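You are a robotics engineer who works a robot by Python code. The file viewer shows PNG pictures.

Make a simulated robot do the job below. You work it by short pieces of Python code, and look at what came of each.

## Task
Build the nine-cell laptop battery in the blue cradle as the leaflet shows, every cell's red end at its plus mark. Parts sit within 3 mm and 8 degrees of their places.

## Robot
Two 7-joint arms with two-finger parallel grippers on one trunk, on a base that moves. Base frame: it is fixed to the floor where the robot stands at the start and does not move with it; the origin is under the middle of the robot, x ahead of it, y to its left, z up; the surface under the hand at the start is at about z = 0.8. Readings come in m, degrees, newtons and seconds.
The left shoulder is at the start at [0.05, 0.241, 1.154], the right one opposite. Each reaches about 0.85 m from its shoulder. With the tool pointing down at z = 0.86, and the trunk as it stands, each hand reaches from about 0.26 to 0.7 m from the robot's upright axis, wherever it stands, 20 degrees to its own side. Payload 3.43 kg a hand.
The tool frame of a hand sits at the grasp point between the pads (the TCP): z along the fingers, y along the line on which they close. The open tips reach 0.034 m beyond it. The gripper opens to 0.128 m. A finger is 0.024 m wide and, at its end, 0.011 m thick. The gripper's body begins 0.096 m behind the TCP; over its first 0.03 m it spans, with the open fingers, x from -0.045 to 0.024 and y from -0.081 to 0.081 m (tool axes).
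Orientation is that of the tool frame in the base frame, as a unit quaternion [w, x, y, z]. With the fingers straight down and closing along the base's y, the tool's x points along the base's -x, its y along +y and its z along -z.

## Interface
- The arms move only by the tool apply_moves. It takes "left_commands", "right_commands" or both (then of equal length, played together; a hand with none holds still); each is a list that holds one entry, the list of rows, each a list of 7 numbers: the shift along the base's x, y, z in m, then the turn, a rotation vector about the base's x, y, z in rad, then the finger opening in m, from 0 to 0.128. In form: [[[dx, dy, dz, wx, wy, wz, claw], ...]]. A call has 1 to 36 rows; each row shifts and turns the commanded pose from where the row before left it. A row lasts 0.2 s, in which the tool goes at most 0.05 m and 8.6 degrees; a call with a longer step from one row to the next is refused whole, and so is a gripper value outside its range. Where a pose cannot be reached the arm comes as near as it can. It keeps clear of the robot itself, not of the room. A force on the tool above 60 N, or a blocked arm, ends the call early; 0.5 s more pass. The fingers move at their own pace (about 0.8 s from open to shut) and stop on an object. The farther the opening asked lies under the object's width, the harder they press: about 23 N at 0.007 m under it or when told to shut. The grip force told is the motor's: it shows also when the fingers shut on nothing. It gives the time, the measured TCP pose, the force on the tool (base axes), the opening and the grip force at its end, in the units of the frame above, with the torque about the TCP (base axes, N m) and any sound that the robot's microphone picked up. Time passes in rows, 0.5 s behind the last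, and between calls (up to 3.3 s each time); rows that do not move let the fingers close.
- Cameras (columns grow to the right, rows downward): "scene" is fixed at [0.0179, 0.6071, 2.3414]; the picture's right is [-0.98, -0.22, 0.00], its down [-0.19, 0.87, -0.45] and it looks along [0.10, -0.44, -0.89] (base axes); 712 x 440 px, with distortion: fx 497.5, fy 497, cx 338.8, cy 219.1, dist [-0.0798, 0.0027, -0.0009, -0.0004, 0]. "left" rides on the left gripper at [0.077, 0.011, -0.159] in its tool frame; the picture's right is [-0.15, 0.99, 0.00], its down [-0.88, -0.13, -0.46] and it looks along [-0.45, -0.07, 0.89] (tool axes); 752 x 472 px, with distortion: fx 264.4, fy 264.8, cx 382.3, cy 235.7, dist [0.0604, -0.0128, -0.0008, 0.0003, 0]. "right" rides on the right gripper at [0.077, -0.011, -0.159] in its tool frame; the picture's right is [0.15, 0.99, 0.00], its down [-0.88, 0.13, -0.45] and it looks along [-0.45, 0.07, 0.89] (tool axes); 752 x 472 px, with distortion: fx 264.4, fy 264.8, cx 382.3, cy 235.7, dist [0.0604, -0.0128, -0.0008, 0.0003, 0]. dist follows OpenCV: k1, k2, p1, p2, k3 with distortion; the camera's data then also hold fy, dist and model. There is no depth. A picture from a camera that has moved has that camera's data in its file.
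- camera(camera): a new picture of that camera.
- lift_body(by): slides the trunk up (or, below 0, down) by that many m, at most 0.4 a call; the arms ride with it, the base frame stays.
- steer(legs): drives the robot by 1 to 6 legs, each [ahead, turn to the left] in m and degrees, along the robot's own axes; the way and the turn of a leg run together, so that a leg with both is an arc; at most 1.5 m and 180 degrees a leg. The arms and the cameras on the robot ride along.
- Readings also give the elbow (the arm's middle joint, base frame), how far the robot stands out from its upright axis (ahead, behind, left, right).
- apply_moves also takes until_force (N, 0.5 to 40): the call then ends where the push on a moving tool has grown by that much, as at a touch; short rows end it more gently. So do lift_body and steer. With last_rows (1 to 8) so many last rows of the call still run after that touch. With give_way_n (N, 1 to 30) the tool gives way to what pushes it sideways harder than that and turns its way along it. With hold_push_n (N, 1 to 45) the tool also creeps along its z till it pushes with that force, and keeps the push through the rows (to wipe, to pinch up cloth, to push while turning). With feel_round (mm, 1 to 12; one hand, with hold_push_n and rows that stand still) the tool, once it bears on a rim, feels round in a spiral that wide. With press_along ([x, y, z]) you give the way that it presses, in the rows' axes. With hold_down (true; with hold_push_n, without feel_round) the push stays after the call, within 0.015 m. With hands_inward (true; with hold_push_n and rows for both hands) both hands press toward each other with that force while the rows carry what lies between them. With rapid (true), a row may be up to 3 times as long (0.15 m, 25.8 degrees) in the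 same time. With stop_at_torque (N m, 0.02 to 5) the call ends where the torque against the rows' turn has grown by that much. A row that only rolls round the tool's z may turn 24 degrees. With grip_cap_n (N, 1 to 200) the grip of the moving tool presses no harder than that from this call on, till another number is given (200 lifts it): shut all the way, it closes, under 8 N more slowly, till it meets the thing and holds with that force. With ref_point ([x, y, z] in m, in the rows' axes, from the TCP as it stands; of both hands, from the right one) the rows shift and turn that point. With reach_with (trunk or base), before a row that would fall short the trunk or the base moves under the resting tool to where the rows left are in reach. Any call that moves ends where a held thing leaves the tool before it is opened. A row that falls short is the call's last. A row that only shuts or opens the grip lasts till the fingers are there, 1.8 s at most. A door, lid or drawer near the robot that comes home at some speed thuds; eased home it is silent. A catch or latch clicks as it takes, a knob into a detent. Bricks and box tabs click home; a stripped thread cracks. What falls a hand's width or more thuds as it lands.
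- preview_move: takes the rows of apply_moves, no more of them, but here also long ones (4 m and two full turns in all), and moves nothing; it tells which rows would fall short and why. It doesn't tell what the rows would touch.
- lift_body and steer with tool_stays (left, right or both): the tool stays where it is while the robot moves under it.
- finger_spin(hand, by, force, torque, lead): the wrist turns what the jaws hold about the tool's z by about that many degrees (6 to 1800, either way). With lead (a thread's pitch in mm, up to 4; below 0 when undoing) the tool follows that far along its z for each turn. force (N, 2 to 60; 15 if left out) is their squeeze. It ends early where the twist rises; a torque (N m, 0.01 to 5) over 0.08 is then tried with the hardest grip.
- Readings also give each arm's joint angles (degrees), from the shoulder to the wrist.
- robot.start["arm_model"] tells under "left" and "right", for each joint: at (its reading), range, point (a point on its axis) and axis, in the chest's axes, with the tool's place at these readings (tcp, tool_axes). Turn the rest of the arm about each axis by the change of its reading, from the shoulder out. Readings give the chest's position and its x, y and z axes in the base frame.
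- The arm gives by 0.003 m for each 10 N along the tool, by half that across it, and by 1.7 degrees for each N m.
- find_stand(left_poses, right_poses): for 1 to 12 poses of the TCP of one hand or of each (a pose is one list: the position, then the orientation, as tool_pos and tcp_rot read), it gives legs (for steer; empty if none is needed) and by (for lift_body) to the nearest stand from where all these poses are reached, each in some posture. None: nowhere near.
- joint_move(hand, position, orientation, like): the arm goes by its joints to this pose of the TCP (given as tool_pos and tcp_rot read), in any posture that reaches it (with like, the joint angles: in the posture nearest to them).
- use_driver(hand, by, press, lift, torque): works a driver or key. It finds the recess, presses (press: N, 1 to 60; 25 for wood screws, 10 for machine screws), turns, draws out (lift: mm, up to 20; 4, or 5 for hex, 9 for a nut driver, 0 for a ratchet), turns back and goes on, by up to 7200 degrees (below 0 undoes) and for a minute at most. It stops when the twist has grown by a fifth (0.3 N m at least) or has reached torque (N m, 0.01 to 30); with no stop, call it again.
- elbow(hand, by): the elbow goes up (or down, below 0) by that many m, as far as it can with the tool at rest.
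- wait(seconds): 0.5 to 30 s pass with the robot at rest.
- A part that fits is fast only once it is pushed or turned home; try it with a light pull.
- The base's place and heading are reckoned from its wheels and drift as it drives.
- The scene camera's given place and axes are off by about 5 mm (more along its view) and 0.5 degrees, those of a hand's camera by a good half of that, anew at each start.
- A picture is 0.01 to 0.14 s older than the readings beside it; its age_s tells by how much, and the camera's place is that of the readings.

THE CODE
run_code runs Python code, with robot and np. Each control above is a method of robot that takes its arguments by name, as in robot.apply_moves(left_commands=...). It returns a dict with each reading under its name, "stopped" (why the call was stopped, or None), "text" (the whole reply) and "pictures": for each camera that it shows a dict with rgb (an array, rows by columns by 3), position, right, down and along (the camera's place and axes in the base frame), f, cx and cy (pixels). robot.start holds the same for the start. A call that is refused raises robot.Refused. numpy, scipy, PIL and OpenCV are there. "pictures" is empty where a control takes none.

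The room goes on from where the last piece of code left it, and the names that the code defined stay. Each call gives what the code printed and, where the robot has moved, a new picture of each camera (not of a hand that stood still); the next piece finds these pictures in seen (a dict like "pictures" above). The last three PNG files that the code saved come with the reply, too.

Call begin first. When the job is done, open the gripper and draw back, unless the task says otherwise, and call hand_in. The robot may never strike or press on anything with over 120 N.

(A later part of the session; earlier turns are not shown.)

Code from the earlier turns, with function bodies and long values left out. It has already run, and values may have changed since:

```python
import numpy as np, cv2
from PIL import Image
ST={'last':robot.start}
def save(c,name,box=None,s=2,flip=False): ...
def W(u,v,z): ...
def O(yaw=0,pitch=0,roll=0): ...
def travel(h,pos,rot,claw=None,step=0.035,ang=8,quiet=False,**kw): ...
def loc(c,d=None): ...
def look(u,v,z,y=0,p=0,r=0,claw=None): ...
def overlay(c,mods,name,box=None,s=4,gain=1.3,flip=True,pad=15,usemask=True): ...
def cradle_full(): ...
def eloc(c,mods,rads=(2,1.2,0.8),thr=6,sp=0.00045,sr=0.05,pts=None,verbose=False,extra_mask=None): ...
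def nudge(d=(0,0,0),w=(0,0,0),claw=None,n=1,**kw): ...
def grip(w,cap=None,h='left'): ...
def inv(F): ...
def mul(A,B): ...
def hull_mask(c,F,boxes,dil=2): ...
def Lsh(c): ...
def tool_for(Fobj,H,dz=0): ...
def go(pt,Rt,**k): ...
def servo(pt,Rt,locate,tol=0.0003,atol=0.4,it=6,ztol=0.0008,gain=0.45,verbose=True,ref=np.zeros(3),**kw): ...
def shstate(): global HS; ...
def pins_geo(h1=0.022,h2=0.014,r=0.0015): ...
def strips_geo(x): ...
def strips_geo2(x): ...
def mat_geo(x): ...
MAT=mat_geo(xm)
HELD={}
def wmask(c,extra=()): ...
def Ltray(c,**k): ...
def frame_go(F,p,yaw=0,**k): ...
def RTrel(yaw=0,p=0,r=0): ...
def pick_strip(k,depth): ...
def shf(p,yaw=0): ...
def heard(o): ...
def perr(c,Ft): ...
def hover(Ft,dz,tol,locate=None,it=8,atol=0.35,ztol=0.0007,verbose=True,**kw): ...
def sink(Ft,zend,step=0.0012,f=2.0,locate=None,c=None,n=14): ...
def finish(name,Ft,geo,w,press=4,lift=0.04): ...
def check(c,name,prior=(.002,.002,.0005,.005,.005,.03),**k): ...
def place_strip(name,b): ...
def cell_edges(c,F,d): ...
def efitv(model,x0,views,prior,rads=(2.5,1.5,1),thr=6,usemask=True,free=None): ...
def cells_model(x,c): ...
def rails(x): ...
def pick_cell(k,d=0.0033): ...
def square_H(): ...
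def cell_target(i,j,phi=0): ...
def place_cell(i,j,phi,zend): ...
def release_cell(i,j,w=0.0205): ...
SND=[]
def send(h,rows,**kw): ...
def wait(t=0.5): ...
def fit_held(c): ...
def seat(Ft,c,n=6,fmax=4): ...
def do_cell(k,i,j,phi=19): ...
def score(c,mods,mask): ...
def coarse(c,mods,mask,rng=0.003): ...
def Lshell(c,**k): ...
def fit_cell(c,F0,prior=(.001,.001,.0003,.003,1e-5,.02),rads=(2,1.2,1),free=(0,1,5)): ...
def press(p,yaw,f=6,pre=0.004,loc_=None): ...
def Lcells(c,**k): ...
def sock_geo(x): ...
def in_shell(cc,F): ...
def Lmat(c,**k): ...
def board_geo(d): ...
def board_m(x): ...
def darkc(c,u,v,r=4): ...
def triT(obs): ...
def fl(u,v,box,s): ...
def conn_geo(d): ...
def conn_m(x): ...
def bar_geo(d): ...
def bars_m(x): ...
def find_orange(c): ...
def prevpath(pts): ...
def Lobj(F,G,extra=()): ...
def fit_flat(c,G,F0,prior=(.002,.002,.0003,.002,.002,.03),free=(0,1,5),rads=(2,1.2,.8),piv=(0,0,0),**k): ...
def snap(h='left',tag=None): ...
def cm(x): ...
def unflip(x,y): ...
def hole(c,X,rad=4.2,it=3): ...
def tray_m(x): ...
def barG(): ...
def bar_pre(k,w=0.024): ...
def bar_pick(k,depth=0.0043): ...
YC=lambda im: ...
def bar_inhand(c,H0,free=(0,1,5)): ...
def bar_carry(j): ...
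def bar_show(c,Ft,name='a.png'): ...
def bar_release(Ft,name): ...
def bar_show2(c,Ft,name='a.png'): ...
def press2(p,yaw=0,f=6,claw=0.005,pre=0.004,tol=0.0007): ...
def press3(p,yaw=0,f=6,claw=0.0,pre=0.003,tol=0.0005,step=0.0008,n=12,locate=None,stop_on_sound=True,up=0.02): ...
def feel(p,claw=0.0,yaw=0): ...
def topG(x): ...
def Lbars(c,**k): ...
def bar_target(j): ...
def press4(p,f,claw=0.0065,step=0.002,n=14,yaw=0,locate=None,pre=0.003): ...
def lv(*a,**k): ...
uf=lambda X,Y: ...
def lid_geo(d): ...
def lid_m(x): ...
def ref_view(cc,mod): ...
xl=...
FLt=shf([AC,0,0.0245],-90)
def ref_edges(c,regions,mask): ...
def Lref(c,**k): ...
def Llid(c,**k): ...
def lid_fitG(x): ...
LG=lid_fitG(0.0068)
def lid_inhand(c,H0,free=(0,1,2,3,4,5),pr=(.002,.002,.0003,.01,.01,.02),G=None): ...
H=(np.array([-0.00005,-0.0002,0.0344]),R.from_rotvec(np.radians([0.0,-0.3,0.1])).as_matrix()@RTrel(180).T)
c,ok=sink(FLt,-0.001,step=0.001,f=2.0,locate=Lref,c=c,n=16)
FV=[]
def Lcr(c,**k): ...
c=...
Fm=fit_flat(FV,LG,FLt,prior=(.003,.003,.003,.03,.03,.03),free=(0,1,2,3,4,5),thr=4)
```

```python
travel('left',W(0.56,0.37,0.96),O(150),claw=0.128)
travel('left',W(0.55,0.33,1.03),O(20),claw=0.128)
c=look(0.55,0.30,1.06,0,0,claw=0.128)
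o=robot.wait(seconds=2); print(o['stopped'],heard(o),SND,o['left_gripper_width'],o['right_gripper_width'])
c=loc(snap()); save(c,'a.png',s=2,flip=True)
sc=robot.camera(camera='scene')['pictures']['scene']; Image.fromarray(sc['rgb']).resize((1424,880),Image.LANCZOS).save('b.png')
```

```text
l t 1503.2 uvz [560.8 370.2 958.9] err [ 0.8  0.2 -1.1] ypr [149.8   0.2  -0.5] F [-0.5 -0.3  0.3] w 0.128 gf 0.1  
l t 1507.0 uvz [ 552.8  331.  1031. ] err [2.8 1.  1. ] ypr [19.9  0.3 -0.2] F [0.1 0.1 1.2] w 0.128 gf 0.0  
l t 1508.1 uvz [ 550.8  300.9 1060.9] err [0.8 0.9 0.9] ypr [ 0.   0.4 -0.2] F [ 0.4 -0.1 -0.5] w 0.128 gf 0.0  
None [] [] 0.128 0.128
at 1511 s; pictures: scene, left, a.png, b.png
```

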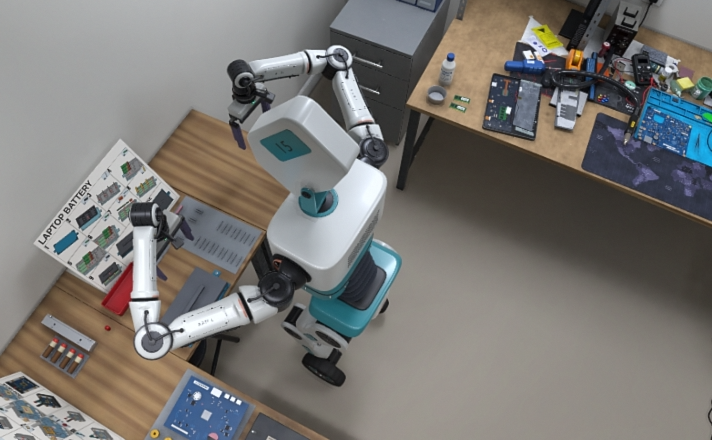

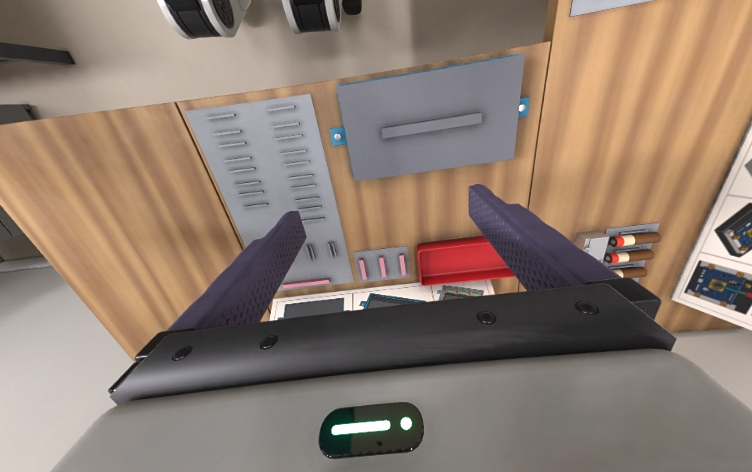

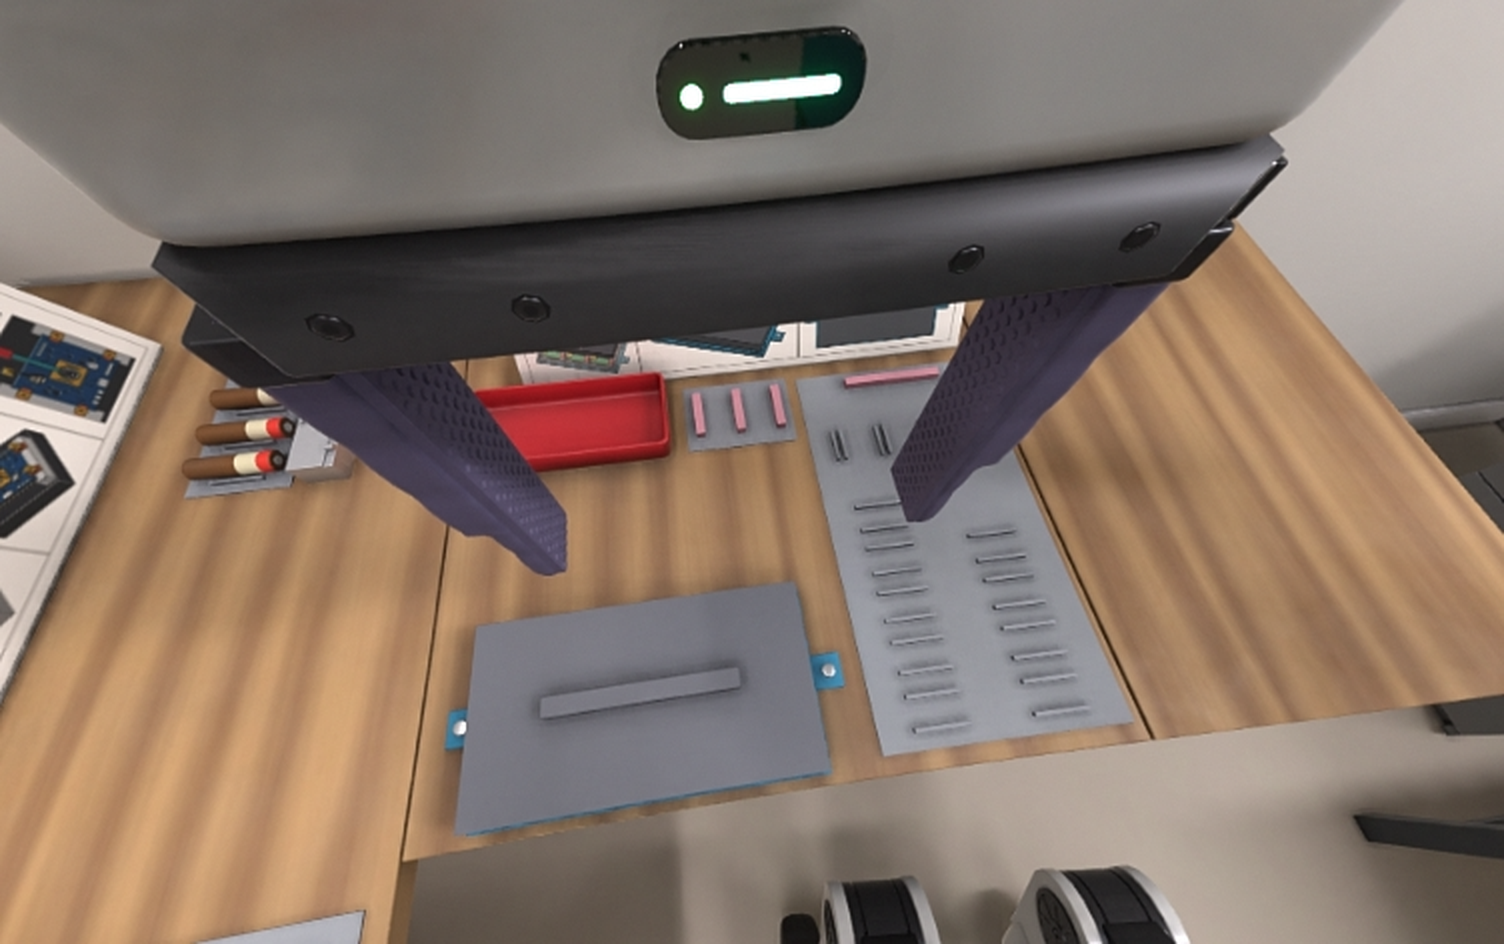

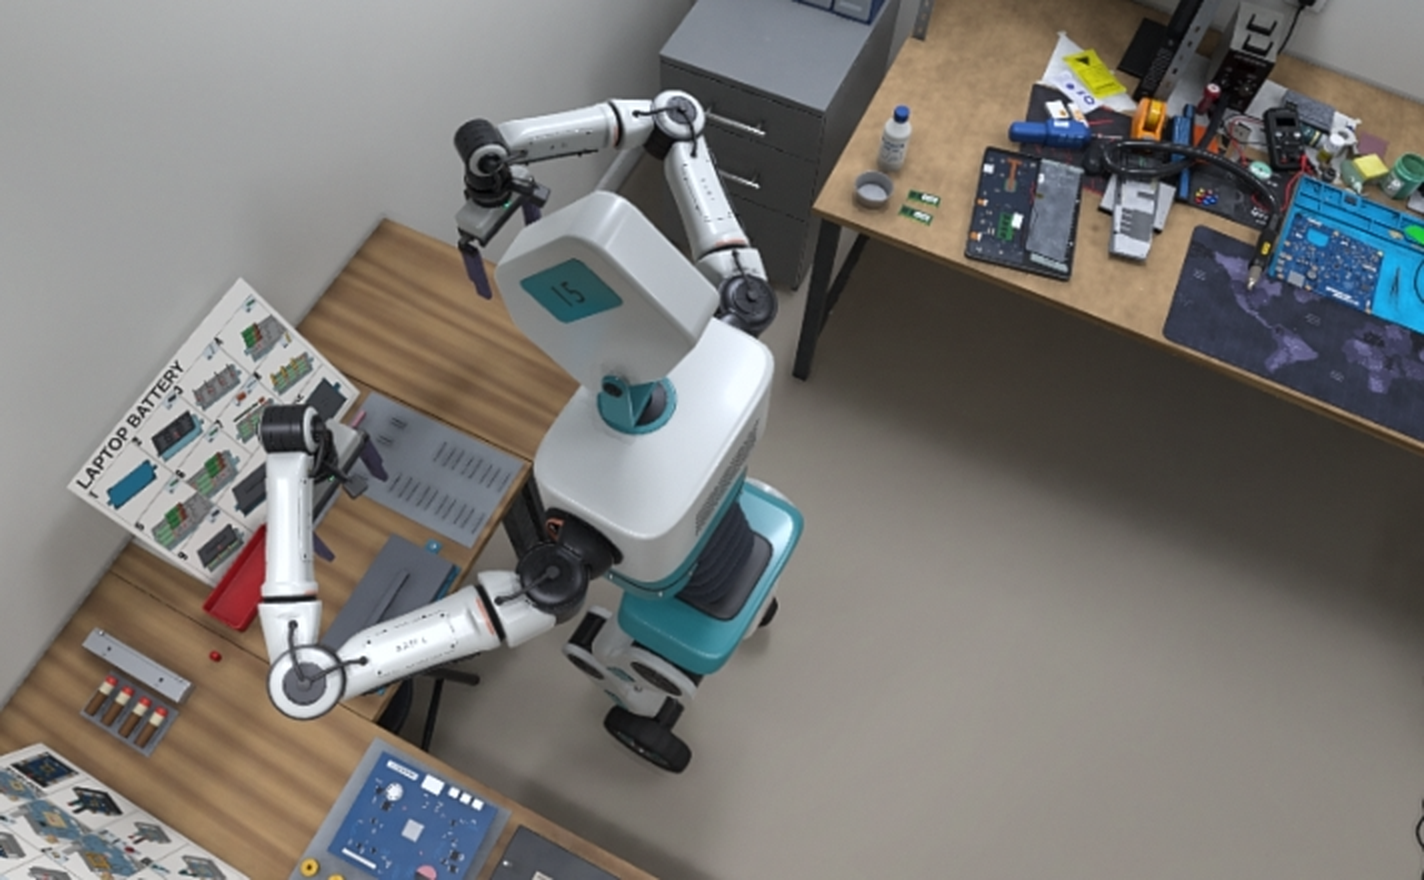

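Request:
hand_in()

```text
Handed in.
```

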